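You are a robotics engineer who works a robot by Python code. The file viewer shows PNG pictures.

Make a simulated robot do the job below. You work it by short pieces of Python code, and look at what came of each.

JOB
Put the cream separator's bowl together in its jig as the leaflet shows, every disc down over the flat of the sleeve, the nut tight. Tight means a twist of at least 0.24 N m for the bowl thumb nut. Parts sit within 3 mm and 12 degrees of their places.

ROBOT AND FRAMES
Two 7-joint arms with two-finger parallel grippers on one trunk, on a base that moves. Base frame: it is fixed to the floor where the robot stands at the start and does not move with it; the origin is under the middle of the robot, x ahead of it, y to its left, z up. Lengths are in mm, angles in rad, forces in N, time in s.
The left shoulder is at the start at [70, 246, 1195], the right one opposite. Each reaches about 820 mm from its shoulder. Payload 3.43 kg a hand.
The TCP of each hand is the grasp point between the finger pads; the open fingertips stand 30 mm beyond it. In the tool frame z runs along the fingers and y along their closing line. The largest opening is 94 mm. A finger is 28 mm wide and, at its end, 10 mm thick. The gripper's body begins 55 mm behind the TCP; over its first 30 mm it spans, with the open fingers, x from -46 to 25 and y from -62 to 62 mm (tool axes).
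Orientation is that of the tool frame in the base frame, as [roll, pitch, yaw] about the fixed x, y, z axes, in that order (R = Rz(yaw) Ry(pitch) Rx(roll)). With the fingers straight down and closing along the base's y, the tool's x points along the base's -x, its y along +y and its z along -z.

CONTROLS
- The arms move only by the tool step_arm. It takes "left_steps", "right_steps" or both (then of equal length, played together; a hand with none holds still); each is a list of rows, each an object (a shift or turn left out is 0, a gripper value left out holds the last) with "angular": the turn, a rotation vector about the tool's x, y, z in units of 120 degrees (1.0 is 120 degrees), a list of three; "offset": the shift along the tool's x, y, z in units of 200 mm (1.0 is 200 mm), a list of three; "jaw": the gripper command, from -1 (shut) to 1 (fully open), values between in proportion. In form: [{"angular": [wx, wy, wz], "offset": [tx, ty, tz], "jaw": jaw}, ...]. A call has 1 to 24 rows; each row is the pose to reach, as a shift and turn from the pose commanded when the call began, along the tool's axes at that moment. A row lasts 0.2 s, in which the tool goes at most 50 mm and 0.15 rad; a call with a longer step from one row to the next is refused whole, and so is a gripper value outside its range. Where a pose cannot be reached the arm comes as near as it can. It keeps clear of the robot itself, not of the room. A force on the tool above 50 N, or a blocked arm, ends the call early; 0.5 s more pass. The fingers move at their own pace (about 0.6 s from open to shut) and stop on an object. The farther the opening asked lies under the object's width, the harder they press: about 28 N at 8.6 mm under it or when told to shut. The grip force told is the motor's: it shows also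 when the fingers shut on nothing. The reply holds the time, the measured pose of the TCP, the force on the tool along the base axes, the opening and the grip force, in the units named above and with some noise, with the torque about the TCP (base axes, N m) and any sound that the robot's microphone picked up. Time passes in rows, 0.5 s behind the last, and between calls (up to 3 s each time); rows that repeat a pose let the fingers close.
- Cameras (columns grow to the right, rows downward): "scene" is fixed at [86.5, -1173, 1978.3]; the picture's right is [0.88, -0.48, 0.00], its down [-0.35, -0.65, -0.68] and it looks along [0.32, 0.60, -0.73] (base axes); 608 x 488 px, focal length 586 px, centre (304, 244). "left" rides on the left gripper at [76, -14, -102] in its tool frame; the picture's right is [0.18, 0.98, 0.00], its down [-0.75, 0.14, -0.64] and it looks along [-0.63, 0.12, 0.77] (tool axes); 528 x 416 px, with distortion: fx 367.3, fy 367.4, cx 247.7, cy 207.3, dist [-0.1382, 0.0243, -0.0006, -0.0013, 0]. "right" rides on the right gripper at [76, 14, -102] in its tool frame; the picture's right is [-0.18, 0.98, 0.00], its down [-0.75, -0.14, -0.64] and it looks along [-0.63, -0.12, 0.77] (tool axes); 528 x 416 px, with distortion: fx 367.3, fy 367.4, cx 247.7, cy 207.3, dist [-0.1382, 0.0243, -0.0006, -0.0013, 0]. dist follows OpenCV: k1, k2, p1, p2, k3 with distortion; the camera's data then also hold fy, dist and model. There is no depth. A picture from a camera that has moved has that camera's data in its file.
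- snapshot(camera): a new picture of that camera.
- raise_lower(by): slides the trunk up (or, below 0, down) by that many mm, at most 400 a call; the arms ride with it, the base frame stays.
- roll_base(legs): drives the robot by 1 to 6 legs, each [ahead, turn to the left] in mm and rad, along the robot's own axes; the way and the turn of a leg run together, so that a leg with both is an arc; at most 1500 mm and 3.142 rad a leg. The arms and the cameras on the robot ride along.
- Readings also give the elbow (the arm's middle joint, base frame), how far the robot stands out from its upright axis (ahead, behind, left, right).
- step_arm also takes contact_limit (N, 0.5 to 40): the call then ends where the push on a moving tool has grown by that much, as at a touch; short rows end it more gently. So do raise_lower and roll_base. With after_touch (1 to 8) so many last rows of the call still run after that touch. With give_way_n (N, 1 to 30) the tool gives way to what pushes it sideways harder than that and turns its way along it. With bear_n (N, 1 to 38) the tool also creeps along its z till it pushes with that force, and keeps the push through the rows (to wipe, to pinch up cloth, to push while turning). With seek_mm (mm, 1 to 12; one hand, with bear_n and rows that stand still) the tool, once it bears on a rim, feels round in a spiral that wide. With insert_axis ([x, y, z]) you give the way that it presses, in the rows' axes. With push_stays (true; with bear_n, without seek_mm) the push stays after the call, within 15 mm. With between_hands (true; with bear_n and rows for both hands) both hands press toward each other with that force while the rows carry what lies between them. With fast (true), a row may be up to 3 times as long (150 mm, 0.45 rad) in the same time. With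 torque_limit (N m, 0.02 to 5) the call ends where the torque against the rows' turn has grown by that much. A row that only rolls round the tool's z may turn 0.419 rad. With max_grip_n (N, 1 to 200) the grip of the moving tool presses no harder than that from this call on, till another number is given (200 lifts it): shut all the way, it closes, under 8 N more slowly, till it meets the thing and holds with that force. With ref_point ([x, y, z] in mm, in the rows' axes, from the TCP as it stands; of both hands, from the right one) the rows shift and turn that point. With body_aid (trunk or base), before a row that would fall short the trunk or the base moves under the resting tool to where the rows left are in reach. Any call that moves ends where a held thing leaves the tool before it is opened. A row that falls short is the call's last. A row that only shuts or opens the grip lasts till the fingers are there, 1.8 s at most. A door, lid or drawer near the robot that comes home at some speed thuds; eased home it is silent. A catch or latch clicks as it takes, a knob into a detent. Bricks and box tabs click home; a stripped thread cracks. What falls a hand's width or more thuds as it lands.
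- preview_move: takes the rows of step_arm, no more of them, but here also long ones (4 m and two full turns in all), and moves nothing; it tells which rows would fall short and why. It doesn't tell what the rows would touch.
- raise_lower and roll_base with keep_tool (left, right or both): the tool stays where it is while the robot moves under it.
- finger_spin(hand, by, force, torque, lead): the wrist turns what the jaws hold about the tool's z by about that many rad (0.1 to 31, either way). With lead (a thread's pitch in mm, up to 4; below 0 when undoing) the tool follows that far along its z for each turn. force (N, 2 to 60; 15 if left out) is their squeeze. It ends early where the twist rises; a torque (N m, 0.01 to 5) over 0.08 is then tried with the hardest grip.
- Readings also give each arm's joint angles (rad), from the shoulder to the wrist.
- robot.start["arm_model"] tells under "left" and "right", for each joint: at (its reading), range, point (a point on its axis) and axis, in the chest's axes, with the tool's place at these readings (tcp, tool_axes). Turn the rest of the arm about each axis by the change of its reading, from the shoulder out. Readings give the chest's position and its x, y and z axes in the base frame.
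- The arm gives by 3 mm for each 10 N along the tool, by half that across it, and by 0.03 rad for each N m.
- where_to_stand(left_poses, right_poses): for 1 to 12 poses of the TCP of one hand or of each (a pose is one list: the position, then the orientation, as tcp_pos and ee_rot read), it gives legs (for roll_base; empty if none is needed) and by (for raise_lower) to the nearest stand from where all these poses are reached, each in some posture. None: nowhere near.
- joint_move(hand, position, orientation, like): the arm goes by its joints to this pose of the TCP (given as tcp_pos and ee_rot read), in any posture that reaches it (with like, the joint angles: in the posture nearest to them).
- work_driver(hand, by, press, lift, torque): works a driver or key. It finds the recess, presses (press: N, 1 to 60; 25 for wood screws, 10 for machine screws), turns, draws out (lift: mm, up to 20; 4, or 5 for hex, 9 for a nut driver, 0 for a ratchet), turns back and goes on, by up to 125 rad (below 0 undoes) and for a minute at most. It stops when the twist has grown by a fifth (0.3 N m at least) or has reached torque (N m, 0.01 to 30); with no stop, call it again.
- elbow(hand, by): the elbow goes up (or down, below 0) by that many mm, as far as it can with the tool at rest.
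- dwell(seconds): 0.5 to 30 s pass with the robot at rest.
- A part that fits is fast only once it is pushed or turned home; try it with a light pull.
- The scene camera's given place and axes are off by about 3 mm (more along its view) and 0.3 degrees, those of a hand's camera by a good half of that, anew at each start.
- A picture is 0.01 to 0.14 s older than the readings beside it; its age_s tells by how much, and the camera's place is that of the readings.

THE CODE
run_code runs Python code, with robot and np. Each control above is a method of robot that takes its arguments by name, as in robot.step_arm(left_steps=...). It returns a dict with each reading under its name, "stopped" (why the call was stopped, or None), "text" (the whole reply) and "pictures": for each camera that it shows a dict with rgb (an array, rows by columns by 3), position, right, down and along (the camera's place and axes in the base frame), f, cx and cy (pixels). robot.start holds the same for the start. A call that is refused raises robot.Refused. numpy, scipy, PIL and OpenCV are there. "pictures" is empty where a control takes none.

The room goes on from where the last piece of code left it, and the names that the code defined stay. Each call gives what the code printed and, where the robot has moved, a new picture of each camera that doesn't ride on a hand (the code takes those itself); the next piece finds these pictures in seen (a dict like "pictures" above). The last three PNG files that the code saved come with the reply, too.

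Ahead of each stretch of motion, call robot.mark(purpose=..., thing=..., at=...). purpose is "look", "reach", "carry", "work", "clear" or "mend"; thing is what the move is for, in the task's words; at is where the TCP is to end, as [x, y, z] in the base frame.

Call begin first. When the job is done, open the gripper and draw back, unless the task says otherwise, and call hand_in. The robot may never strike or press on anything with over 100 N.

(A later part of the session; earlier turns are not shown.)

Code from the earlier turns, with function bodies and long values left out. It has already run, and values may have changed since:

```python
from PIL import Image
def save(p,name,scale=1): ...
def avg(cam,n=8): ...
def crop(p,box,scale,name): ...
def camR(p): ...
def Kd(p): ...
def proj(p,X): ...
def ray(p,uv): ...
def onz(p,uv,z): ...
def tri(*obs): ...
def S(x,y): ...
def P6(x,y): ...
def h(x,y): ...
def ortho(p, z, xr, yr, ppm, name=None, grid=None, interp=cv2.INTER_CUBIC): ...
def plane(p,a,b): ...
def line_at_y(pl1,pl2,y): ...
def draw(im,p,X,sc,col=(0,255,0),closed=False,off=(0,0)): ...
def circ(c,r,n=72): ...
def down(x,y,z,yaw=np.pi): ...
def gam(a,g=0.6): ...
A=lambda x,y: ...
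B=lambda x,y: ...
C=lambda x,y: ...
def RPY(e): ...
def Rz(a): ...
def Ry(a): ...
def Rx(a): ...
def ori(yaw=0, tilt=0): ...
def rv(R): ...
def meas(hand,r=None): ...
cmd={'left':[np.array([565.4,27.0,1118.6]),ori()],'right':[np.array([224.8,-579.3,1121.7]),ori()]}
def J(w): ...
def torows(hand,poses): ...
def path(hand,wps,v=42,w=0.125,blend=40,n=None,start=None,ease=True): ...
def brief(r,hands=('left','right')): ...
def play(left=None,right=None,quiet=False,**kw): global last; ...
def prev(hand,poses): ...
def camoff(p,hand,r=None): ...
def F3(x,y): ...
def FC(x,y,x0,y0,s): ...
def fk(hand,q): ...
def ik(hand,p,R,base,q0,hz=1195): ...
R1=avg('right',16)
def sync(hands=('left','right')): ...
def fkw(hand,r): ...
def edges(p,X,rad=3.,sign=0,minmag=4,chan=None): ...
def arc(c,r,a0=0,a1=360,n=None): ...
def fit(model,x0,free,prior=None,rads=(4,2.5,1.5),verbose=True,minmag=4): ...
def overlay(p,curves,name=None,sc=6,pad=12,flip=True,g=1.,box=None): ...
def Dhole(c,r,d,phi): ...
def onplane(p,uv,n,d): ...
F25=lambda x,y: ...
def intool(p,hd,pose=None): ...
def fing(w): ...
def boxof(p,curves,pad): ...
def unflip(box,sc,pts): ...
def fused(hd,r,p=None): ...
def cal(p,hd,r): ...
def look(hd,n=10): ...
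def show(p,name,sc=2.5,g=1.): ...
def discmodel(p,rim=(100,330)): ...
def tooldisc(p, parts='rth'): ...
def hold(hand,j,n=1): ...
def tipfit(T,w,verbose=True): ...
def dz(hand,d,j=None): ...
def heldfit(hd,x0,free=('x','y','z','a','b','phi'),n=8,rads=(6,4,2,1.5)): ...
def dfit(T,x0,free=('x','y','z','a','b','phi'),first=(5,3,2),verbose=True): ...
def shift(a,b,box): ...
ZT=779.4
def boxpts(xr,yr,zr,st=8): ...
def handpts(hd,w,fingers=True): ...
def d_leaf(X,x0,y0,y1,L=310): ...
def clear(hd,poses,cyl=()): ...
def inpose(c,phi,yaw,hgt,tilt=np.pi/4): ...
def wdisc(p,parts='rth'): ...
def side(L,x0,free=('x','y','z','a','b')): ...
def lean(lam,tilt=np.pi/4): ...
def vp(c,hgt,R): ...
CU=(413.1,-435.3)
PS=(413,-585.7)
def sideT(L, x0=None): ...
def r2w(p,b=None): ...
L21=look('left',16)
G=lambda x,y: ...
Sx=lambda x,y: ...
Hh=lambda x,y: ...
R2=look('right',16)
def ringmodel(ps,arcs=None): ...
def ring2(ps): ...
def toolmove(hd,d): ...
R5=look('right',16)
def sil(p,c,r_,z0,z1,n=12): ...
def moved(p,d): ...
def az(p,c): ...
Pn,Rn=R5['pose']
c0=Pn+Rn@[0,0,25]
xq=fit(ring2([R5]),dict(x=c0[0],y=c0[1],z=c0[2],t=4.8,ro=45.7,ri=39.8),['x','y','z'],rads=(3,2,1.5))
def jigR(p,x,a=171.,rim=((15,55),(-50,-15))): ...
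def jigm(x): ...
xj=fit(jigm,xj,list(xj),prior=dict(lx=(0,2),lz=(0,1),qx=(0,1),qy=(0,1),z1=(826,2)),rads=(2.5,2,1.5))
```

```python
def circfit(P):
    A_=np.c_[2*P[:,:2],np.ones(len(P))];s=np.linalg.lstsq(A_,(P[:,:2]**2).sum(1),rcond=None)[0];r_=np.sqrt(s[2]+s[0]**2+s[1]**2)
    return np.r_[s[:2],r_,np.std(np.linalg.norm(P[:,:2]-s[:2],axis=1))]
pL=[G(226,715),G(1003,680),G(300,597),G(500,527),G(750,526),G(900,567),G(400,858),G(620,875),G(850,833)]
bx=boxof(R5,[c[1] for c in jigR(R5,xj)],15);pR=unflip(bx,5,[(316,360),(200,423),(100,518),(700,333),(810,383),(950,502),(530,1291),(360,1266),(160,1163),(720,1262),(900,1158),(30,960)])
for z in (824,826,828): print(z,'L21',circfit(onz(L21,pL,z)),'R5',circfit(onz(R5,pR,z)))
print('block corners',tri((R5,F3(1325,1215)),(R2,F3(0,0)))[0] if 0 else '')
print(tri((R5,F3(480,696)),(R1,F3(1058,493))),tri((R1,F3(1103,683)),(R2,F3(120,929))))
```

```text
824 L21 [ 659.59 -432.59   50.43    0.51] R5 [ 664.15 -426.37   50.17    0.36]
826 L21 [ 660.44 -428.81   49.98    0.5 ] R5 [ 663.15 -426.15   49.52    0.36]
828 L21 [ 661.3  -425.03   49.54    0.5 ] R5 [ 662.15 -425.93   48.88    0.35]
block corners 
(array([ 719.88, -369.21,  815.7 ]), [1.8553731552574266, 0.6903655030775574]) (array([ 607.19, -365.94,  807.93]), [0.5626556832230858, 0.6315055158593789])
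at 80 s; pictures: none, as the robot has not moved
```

```python
P0=cmd['right'][0].copy();Rt=cmd['right'][1];dl=np.array([.9,1.35,-19.8])
r=play(right=[(P0+[dl[0]*min(1,f*1.5),dl[1]*min(1,f*1.5),dl[2]*f],Rt,None) for f in (.25,.5,.72,.88,1)],contact_limit=3)
R6=look('right',16);show(R6,'a.png',3,.8)
Pn,Rn=R6['pose'];print(Pn)
Image.fromarray(gam(np.hstack([ortho(R6,z,(605,720),(-484,-369),6.5,None,5) for z in (827.3,Pn[2]-23.4)]),.75)).save('b.png')
```

```text
right tcp [ 661.9 -425.2  860.1] cmd [ 661.9  -425.65  860.2 ] yaw -0.032 z [    2.    -3. -1000.] F [0.9, 0.3, -0.3] T [-0.02, 0.0, 0.03] w 90.2 g 17.1
t 81.7 stopped: None ["right joints allow a turn about the tool's z of: [1.745, -4.189]"]
right fused-cmd [ 0.24 -0.62 -0.63] [-1.23 -0.81 -1.96]
[ 662.14 -426.27  859.57]
at 82 s; pictures: scene, a.png, b.png
```

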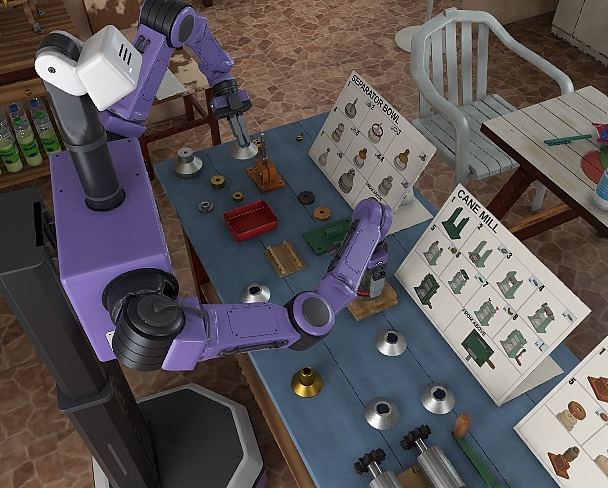

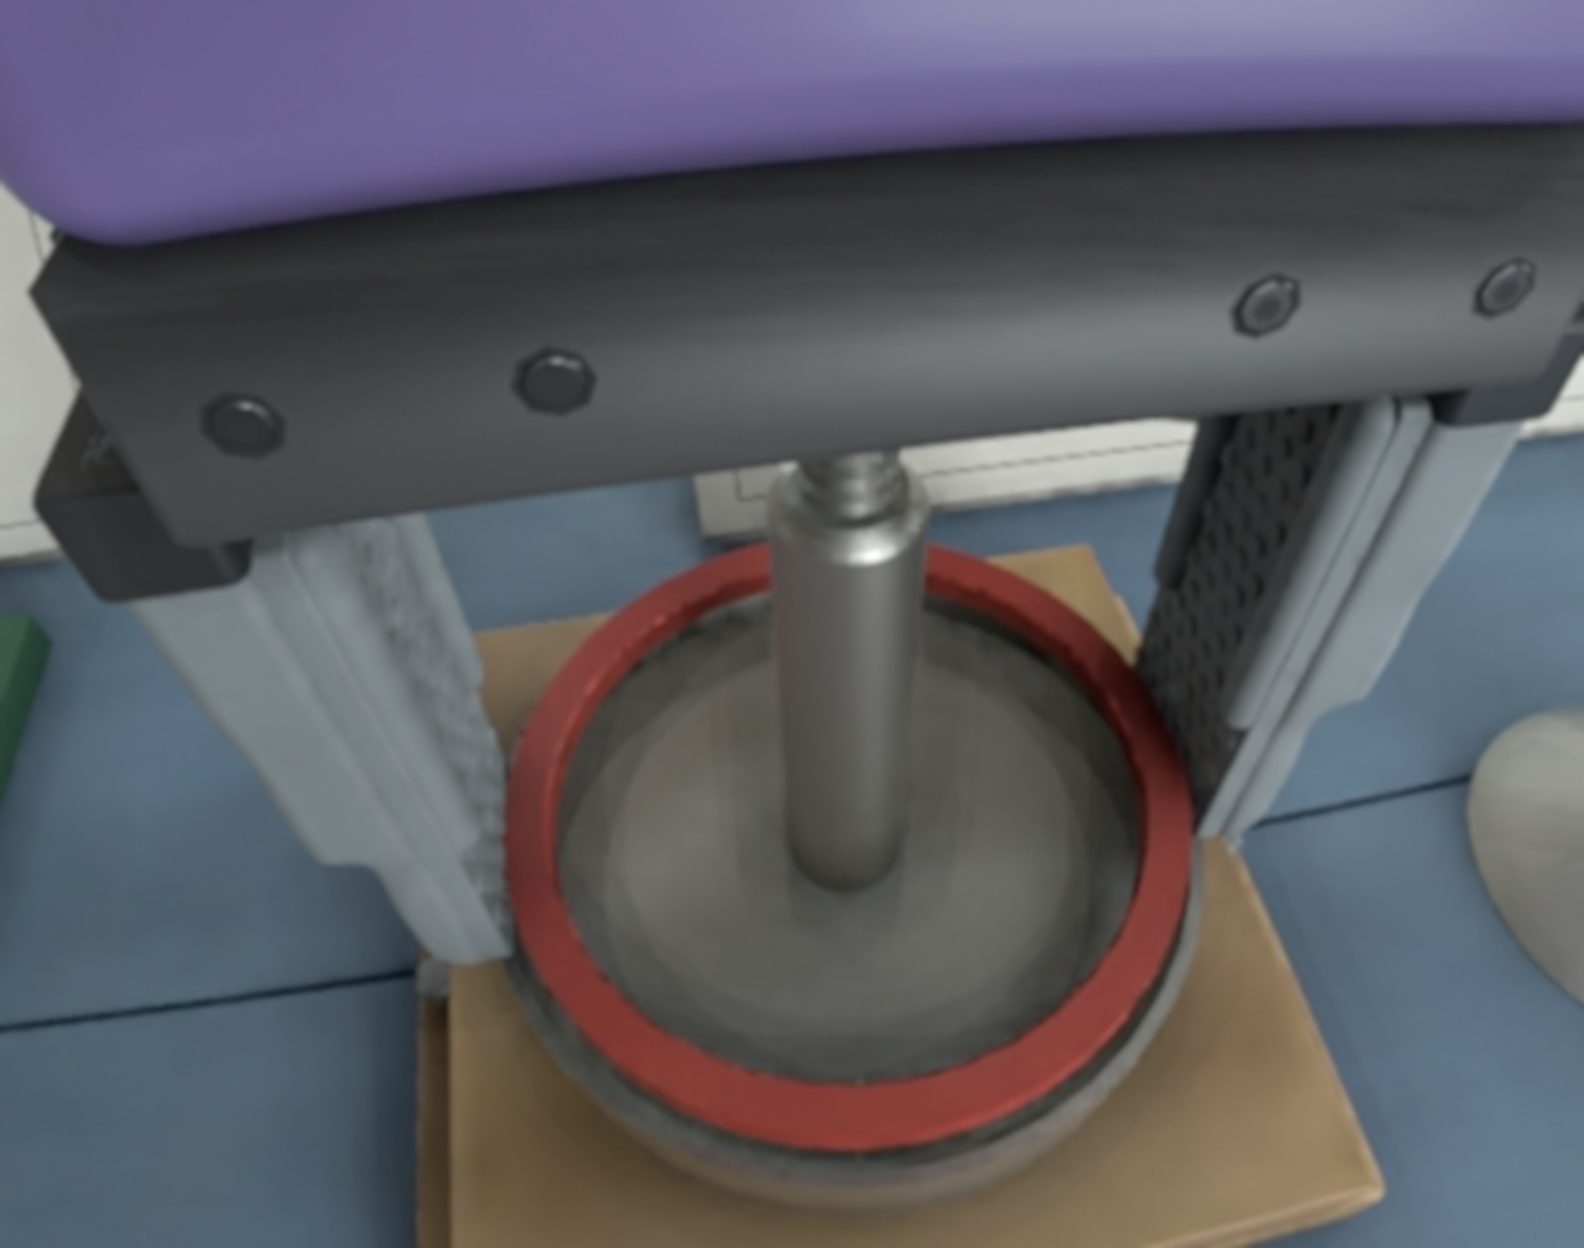

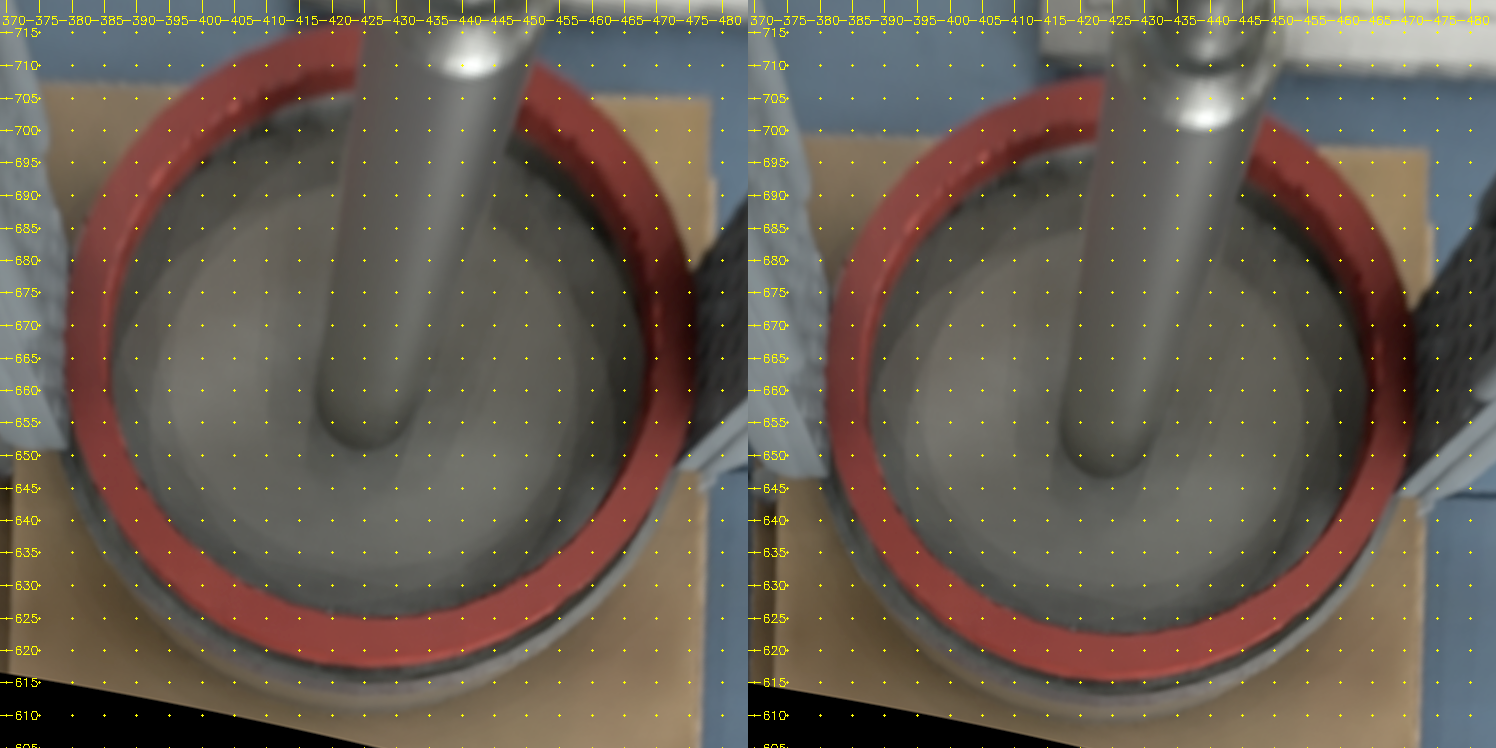

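```python
robot.mark(purpose='clear',thing='sealing ring',at=[662,-426,859])
P0=cmd['right'][0]+[.4,0,-1];r=play(right=[(P0,Rt,None),(P0,Rt,1)])
R7=look('right',16);show(R7,'a.png',3,.8)
Pn,Rn=R7['pose']
Image.fromarray(gam(np.hstack([ortho(R7,z,(605,720),(-484,-369),6.5,None,5) for z in (827.3,823)]),.75)).save('b.png')
```

```text
right tcp [ 662.  -425.2  859.6] cmd [ 662.3  -425.65  859.2 ] yaw -0.032 z [    2.    -1. -1000.] F [-0.5, -0.8, 1.9] T [0.02, 0.03, 0.01] w 94.0 g 0.1
t 82.4 stopped: None ["right joints allow a turn about the tool's z of: [1.745, -4.189]"]
right fused-cmd [ 0.01 -1.12 -0.36] [-0.83 -1.06 -2.48]
at 82 s; pictures: scene, a.png, b.png
```

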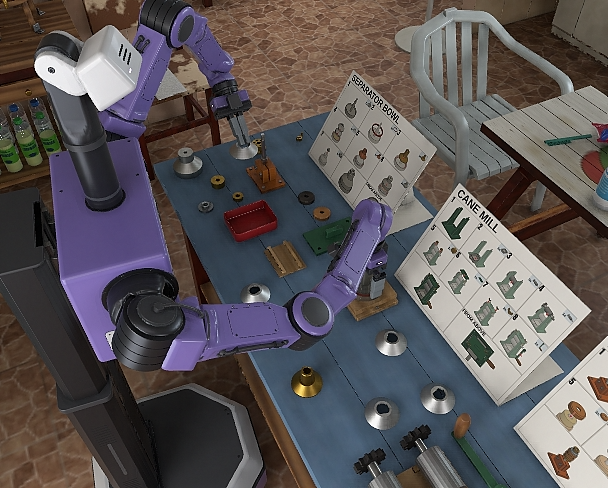

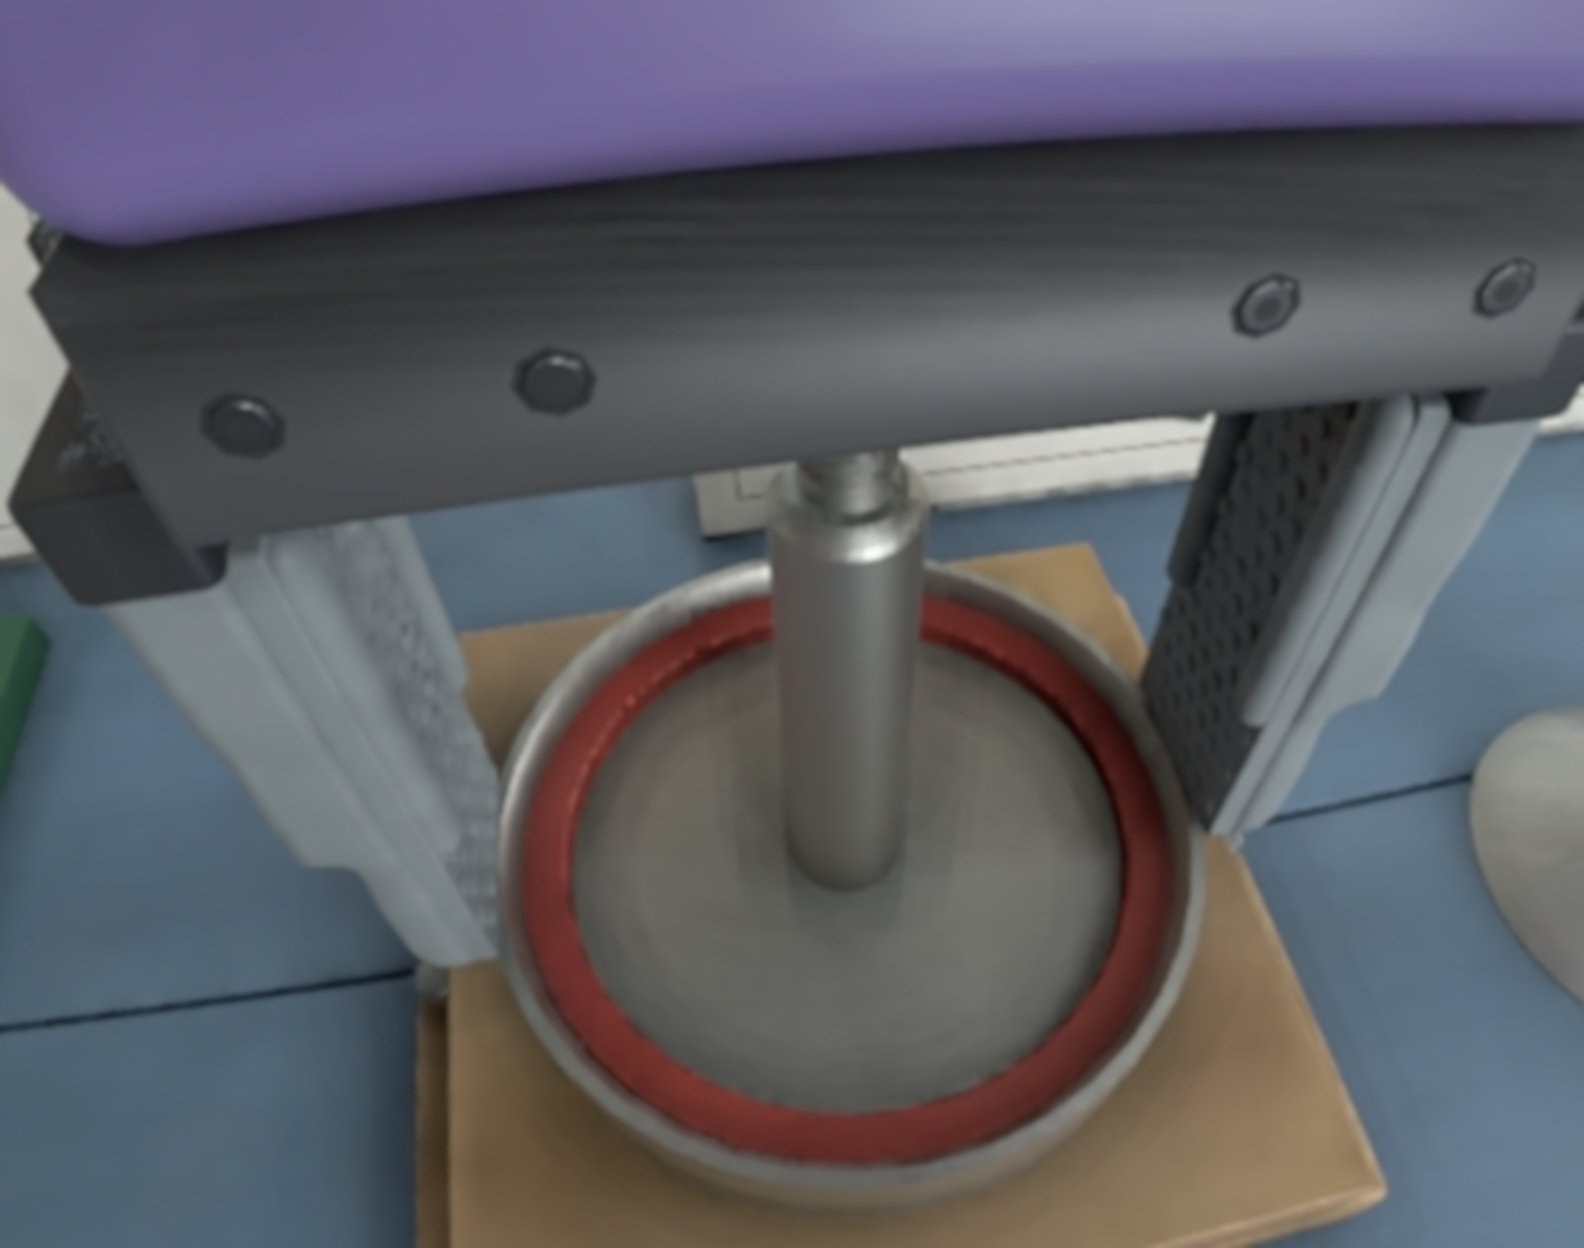

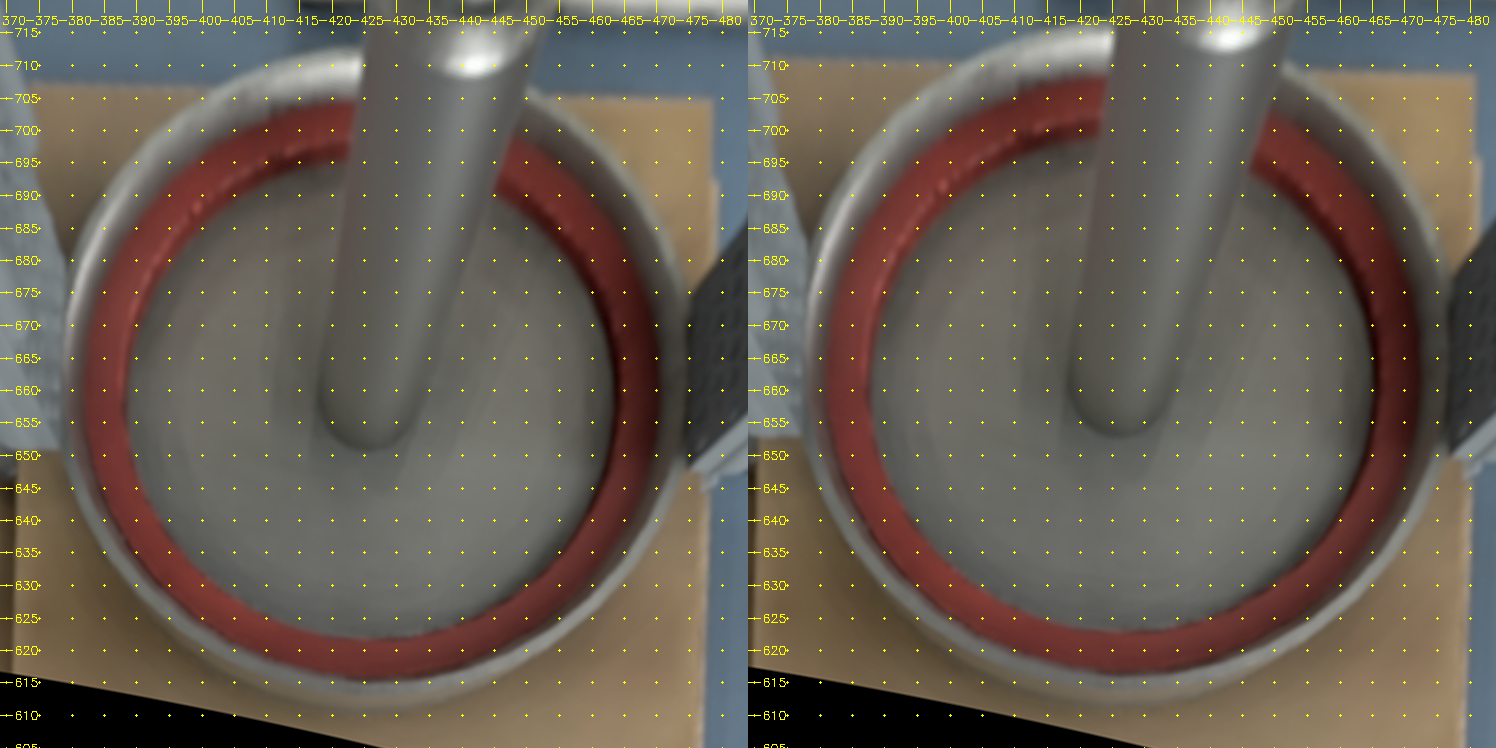

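```python
AX=np.array([662.0,-426.5]);AXR=np.array([661.8,-425.8])
pr=path('right',[((655,-426,905),None,1),((575,-445,945),None,J(80)),((425,-575,935),None,J(55)),((413,-585.5,885),None,J(50))],v=42,blend=45)
print(len(pr));clear('right',pr[1:],[(AX,8,125),(PS,14,55),(CU,18,42)]);prev('right',pr)
robot.mark(purpose='reach',thing='sleeve',at=[413,-586,835])
r=play(right=pr);print(r['right_joint angles'],r['right_elbow'])
R8=look('right',20);show(R8,'a.png',3,.8)
Image.fromarray(gam(np.hstack([ortho(R8,z,(368,458),(-631,-541),8.5,None,5) for z in (ZT+1,833)]),.75)).save('b.png')
```

```text
11
min clear: leaflet1, leaflet2, table, body-table, cyl [192.6 140.2  75.6 160.6  35.5  23.3 102.8]
every row is in reach
right tcp [ 410.7 -583.9  885.2] cmd [ 413.  -585.5  885. ] yaw -0.034 z [   -2.    -3. -1000.] F [-0.2, 0.2, -0.1] T [-0.01, 0.0, -0.02] w 49.6 g 0.0
t 85.4 stopped: None ["right joints allow a turn about the tool's z of: [1.396, -4.538]"]
[0.826, 1.086, 1.925, 2.288, -1.426, -1.88, 1.623] [210.2, -853.5, 1094.9]
right fused-cmd [-1.53  0.8  -0.15] [-2.43  2.59 -1.97]
at 85 s; pictures: scene, a.png, b.png
```

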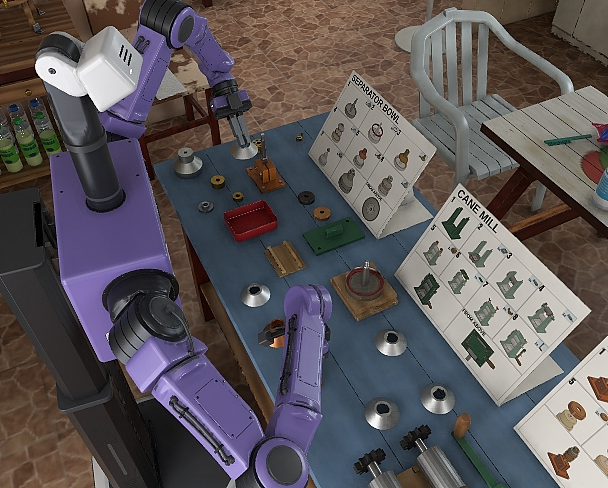

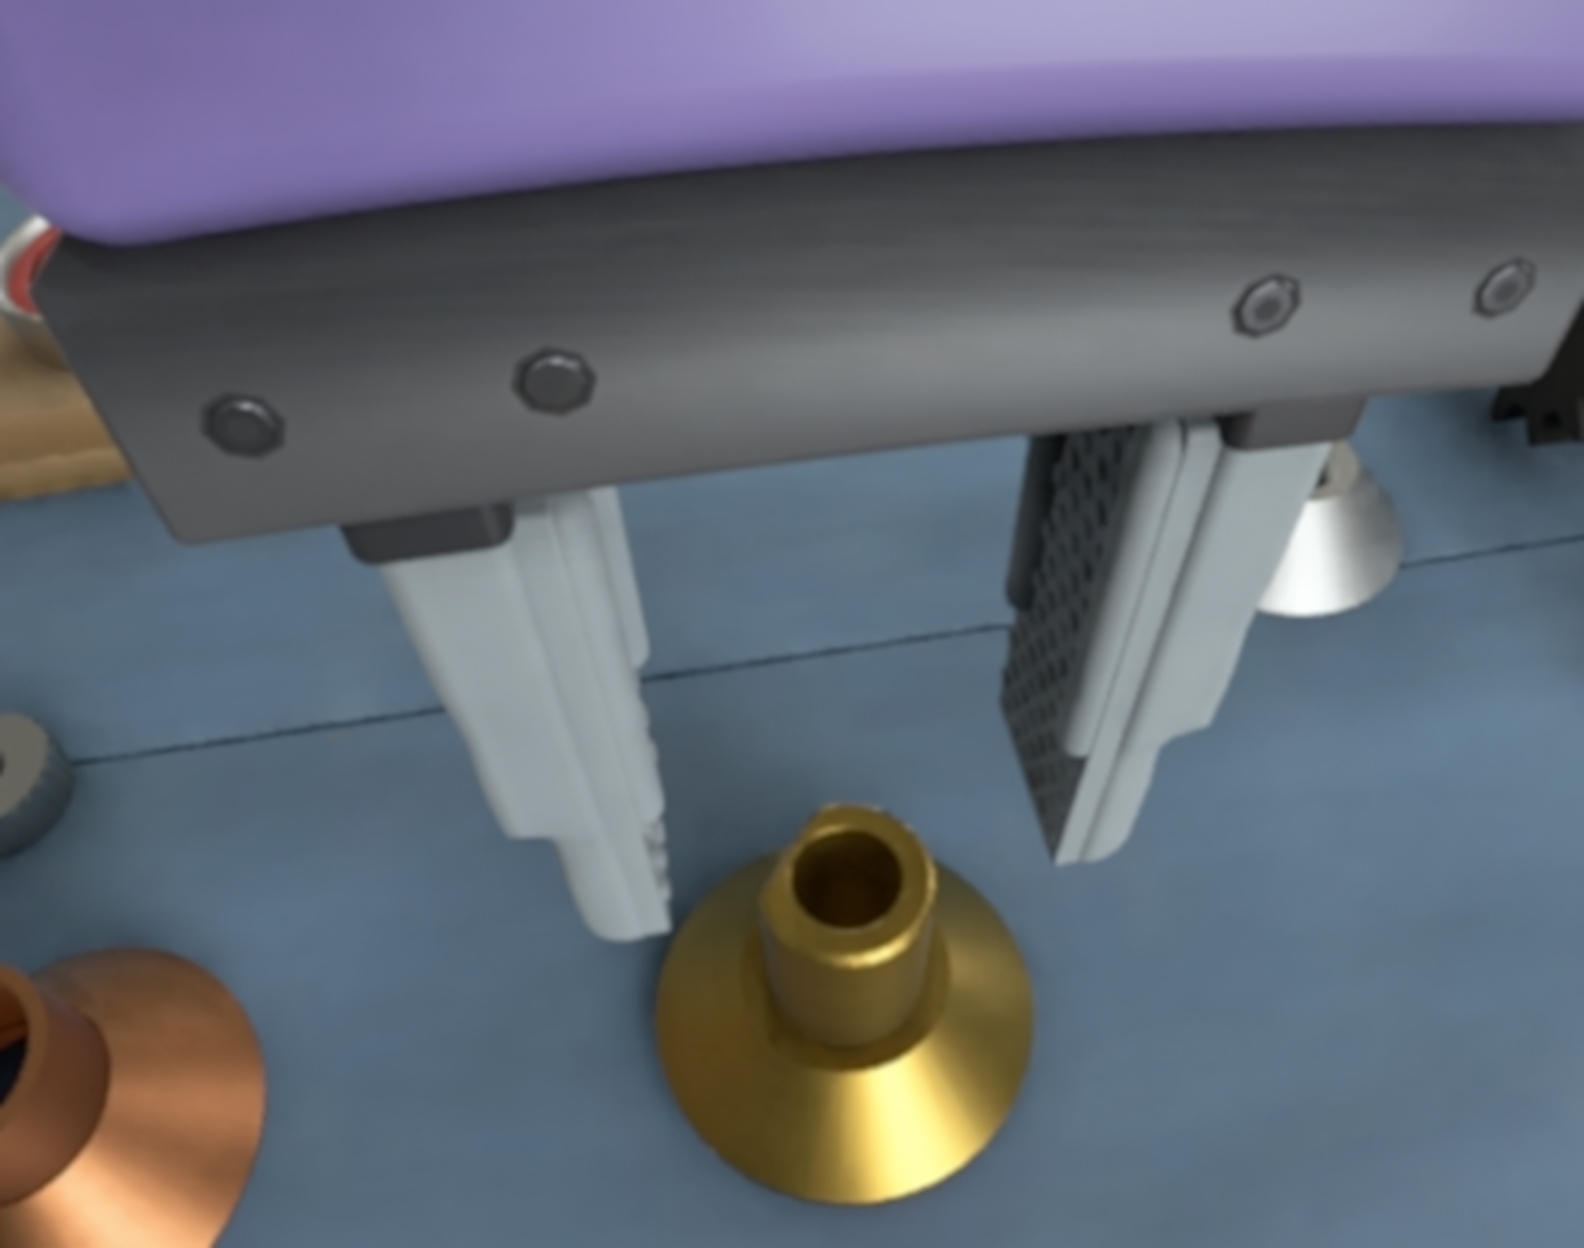

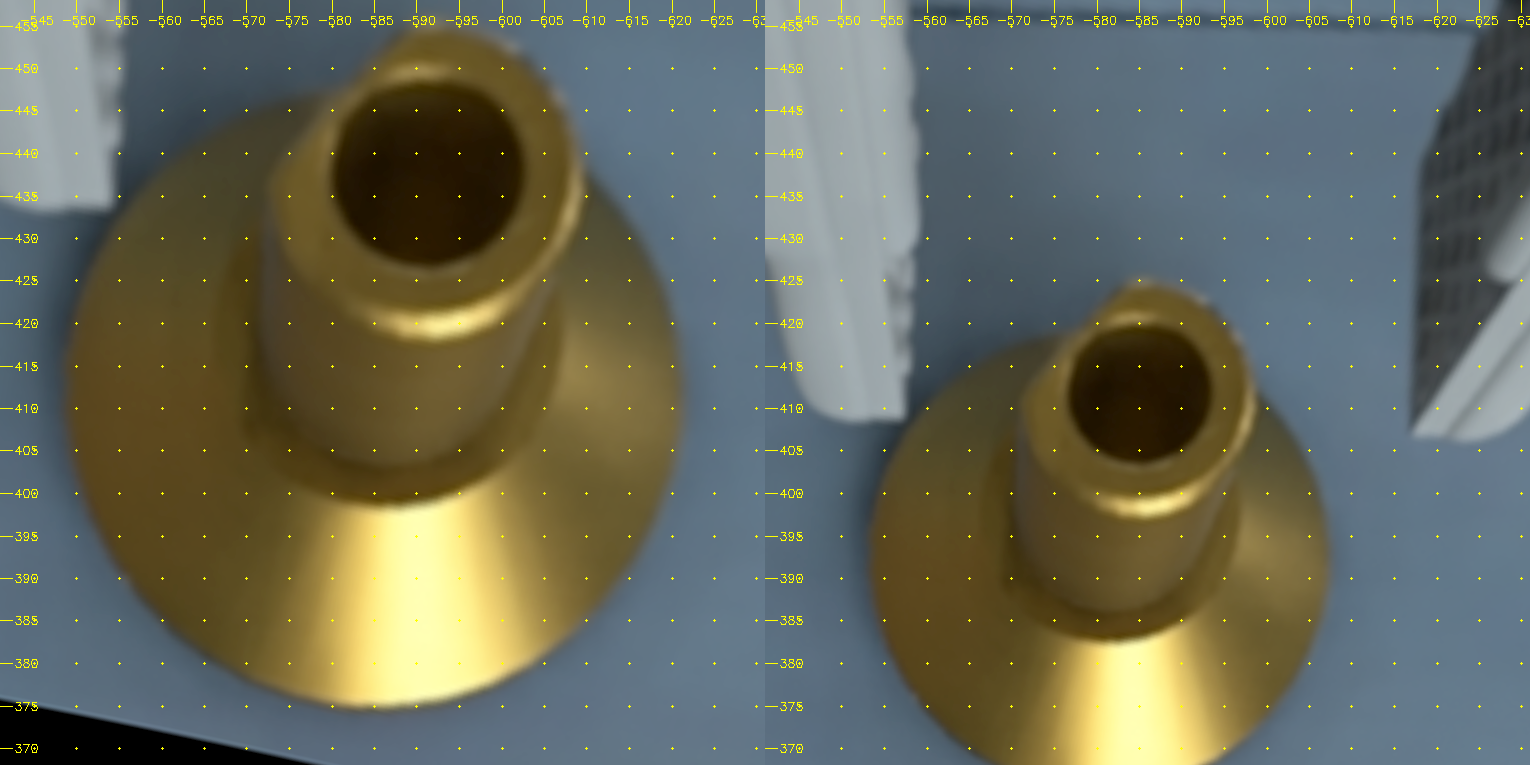

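```python
def slv(p,rim=(60,300)):
    def m(x): return [(p,arc((x['x'],x['y'],x['z']),x['r'],*rim,n=70)),(p,arc((x['x'],x['y'],x['z']+x['h']),x['rb'],0,355),dict(rad=2))]
    return m
xs=fit(slv(R8),dict(x=411,y=-585,z=ZT+1.5,r=36.2,h=52.5,rb=8.3),['x','y','r','h','rb'],rads=(3,2,1.5))
def flatm(p):
    def m(x):
        a,b=Dhole((x['x'],x['y'],x['z']+x['h']-1),13.3,x['d'],x['phi']);return [(p,b,dict(minmag=2))]
    return m
xs=fit(flatm(R8),dict(xs,d=9.8,phi=48),['d','phi'],rads=(2,1.5))
overlay(R8,[c[1] for c in slv(R8)(xs)+flatm(R8)(xs)],'a.png',8,12,g=.8)
Pn,Rn=R8['pose'];print(Pn)
```

```text
{'x': 411.23, 'y': -584.86, 'r': 36.24, 'h': 53.38, 'rb': 8.35} rms 0.29 n 141
{'d': 10.44, 'phi': 46.26} rms 0.30 n 14
[ 411.47 -584.7   884.85]
at 85 s; pictures: a.png
```

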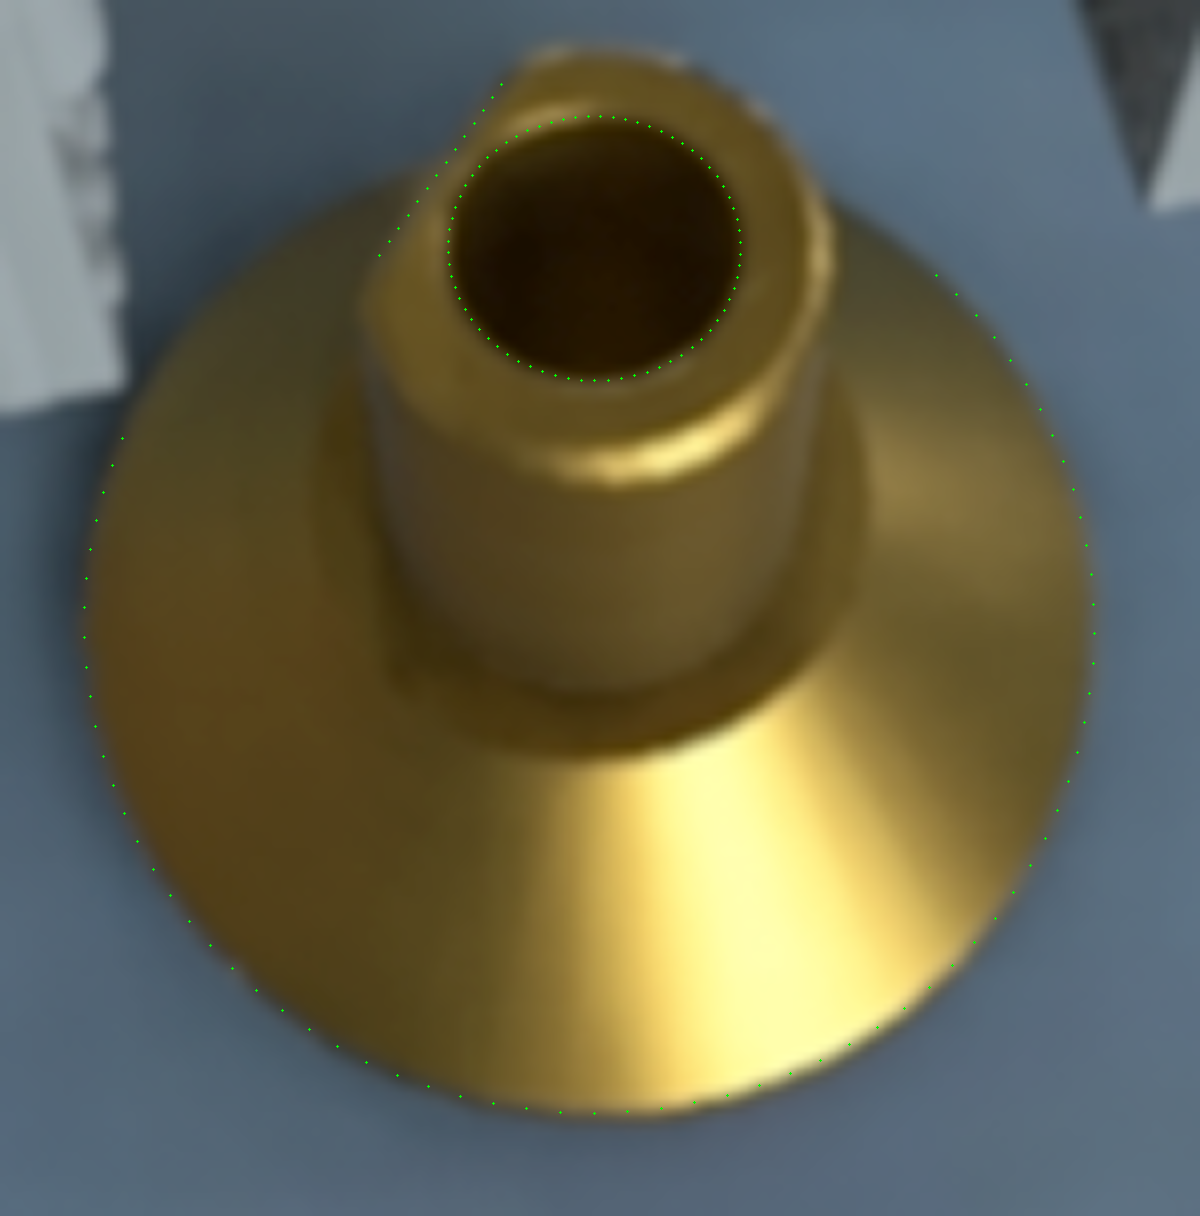

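```python
u=np.array([np.cos(np.radians(47)),np.sin(np.radians(47))])
off=cmd['right'][0]-Pn;tg=np.r_[np.array([xs['x'],xs['y']])-1.65*u,835]+off
Rg=ori(np.radians(-43))
pr=path('right',[(tg+[0,0,20],ori(np.radians(-36)),J(44)),(tg,Rg,J(36))],v=14,blend=8)
print(len(pr));r=play(right=pr)
R9=look('right',8);x_=fit(slv(R9,(70,200)),xs,['x','y'],rads=(5,3,2))
Pn,Rn=R9['pose'];print('axis in tool',Rn.T@([x_['x'],x_['y'],834.3]-Pn))
if not r['stopped'] and abs((Rn.T@([x_['x'],x_['y'],834.3]-Pn))[:2]-[0,1.65]).max()<2:
    r=play(right=hold('right',-1))
R10=look('right',16);show(R10,'a.png',3,.8)
```

```text
8
right tcp [ 411.3 -587.3  835.2] cmd [ 411.63 -586.87  835.15] yaw -0.752 z [   -0.    -0. -1000.] F [-0.9, 0.7, -0.7] T [-0.01, 0.04, -0.01] w 35.6 g 0.1
t 87.8 stopped: None ["right joints allow a turn about the tool's z of: [0.698, -5.236]"]
right fused-cmd [-0.12 -0.4   0.12] [-0.25  0.76 -1.32]
{'x': 412.36, 'y': -585.04} rms 0.95 n 141
axis in tool [0.9  2.21 0.96]
right tcp [ 411.3 -587.1  835.3] cmd [ 411.63 -586.87  835.15] yaw -0.752 z [   -1.    -3. -1000.] F [-0.3, -0.3, 1.2] T [-0.07, 0.03, -0.04] w 25.1 g 28.0
t 88.4 stopped: None ["right joints allow a turn about the tool's z of: [0.698, -5.236]"]
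right fused-cmd [-0.23 -0.08  0.24] [-1.81  1.91 -1.14]
at 88 s; pictures: scene, a.png
```

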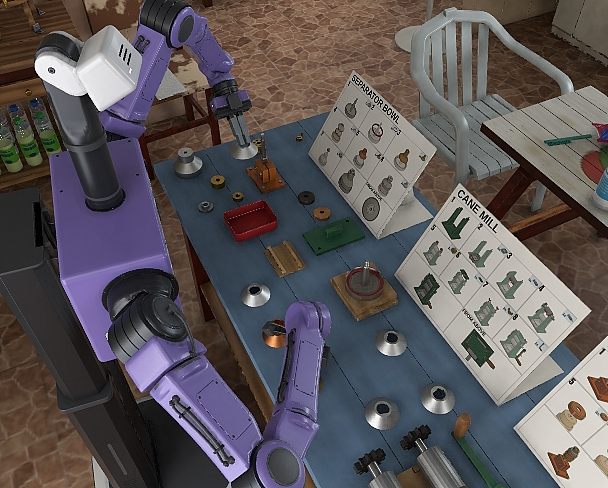

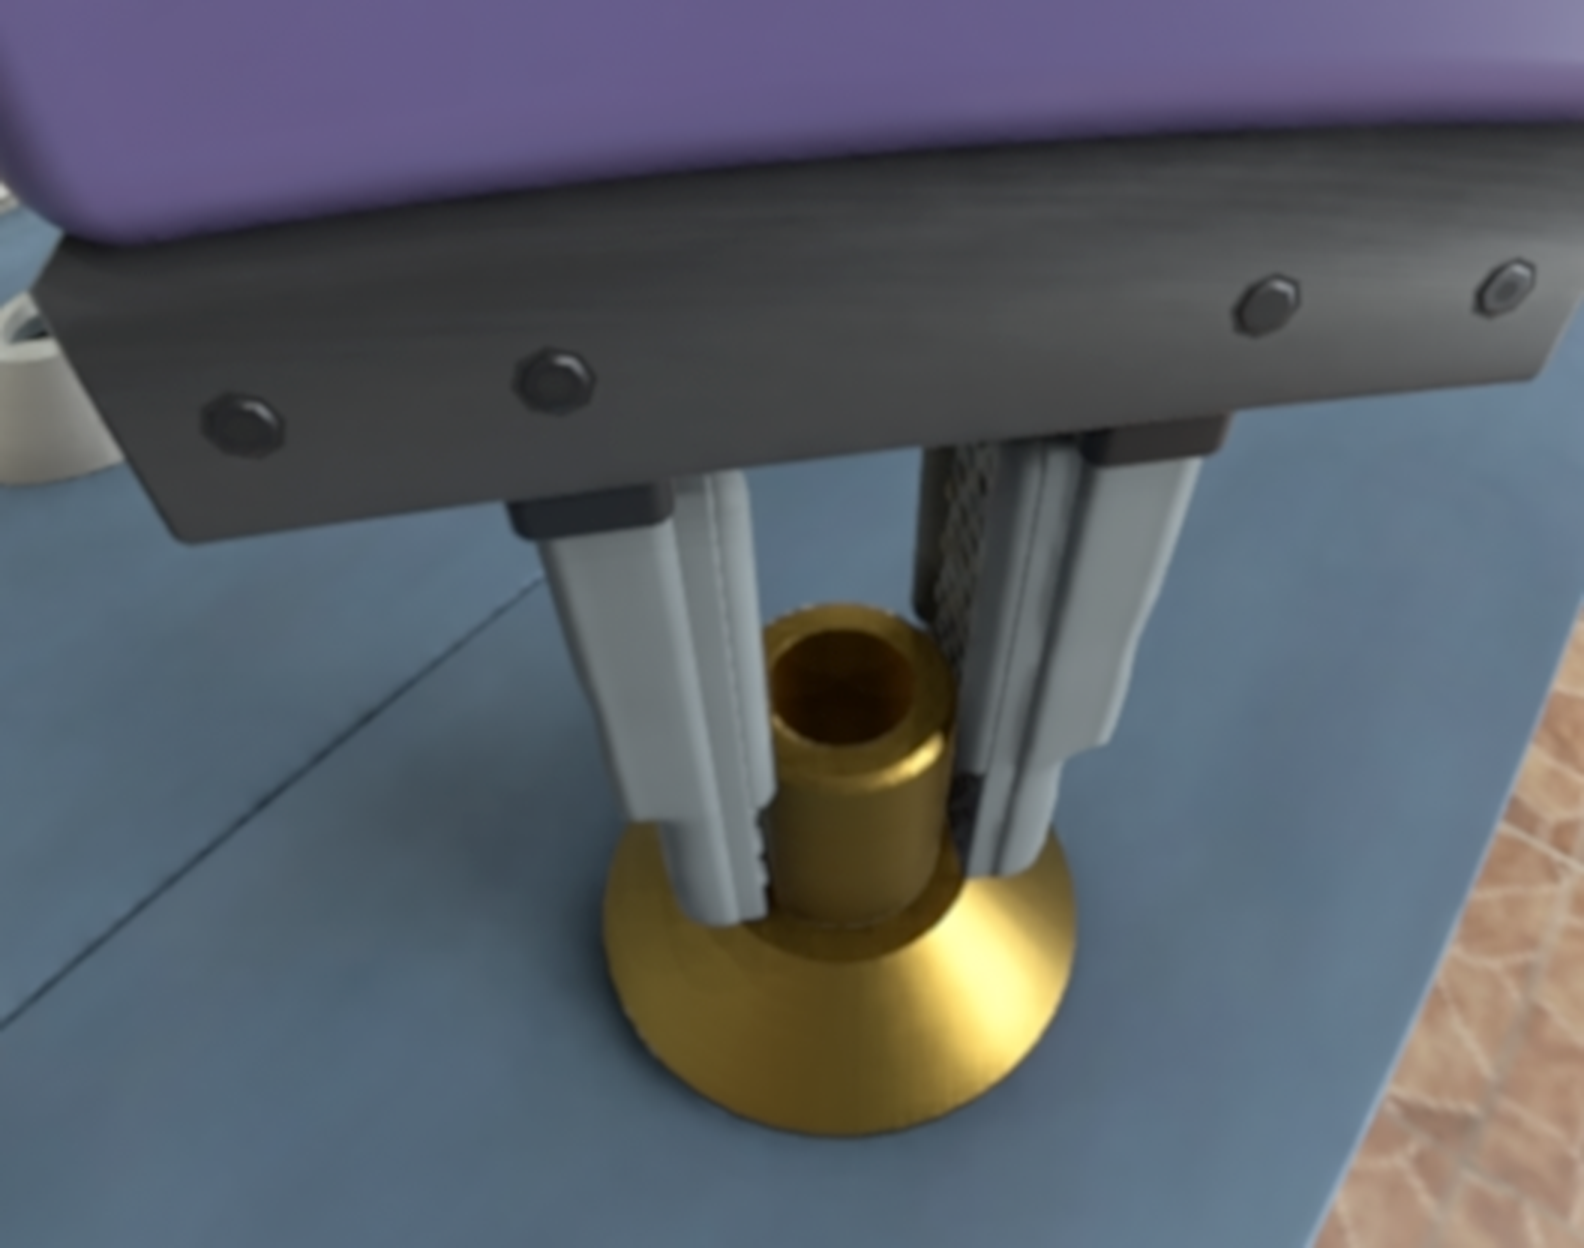

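```python
T10r=intool(R10,'right')
def slvT(p):
    def m(x):
        R=Rx(np.radians(x['a']))@Ry(np.radians(x['b']));o=np.array([x['x'],x['y'],x['z']]);T=lambda X:X@R.T+o
        return [(p,T(arc((0,0,0),36.24,-80,80,60))),(p,T(arc((0,0,-53.38),8.35,-200,55,50)),dict(rad=2.5))]
    return m
xt=fit(slvT(T10r),dict(x=.8,y=1.5,z=54.4,a=0,b=0),['x','y','z'],rads=(5,3,2))
xt=fit(slvT(T10r),xt,['x','y','z','a','b'],rads=(2,1.5))
overlay(T10r,[c[1] for c in slvT(T10r)(xt)]+[np.array([[x_,s*12.55,z] for x_ in (-13,0,13) for z in np.linspace(0,30,7)]) for s in (1,-1)],'a.png',8,14,g=.7)
show(R9,'b.png',3,.7)
```

```text
{'x': 1.41, 'y': 1.25, 'z': 53.07} rms 0.58 n 102
{'x': 1.41, 'y': 1.4, 'z': 52.92, 'a': -0.34, 'b': -0.14} rms 0.53 n 102
at 88 s; pictures: a.png, b.png
```

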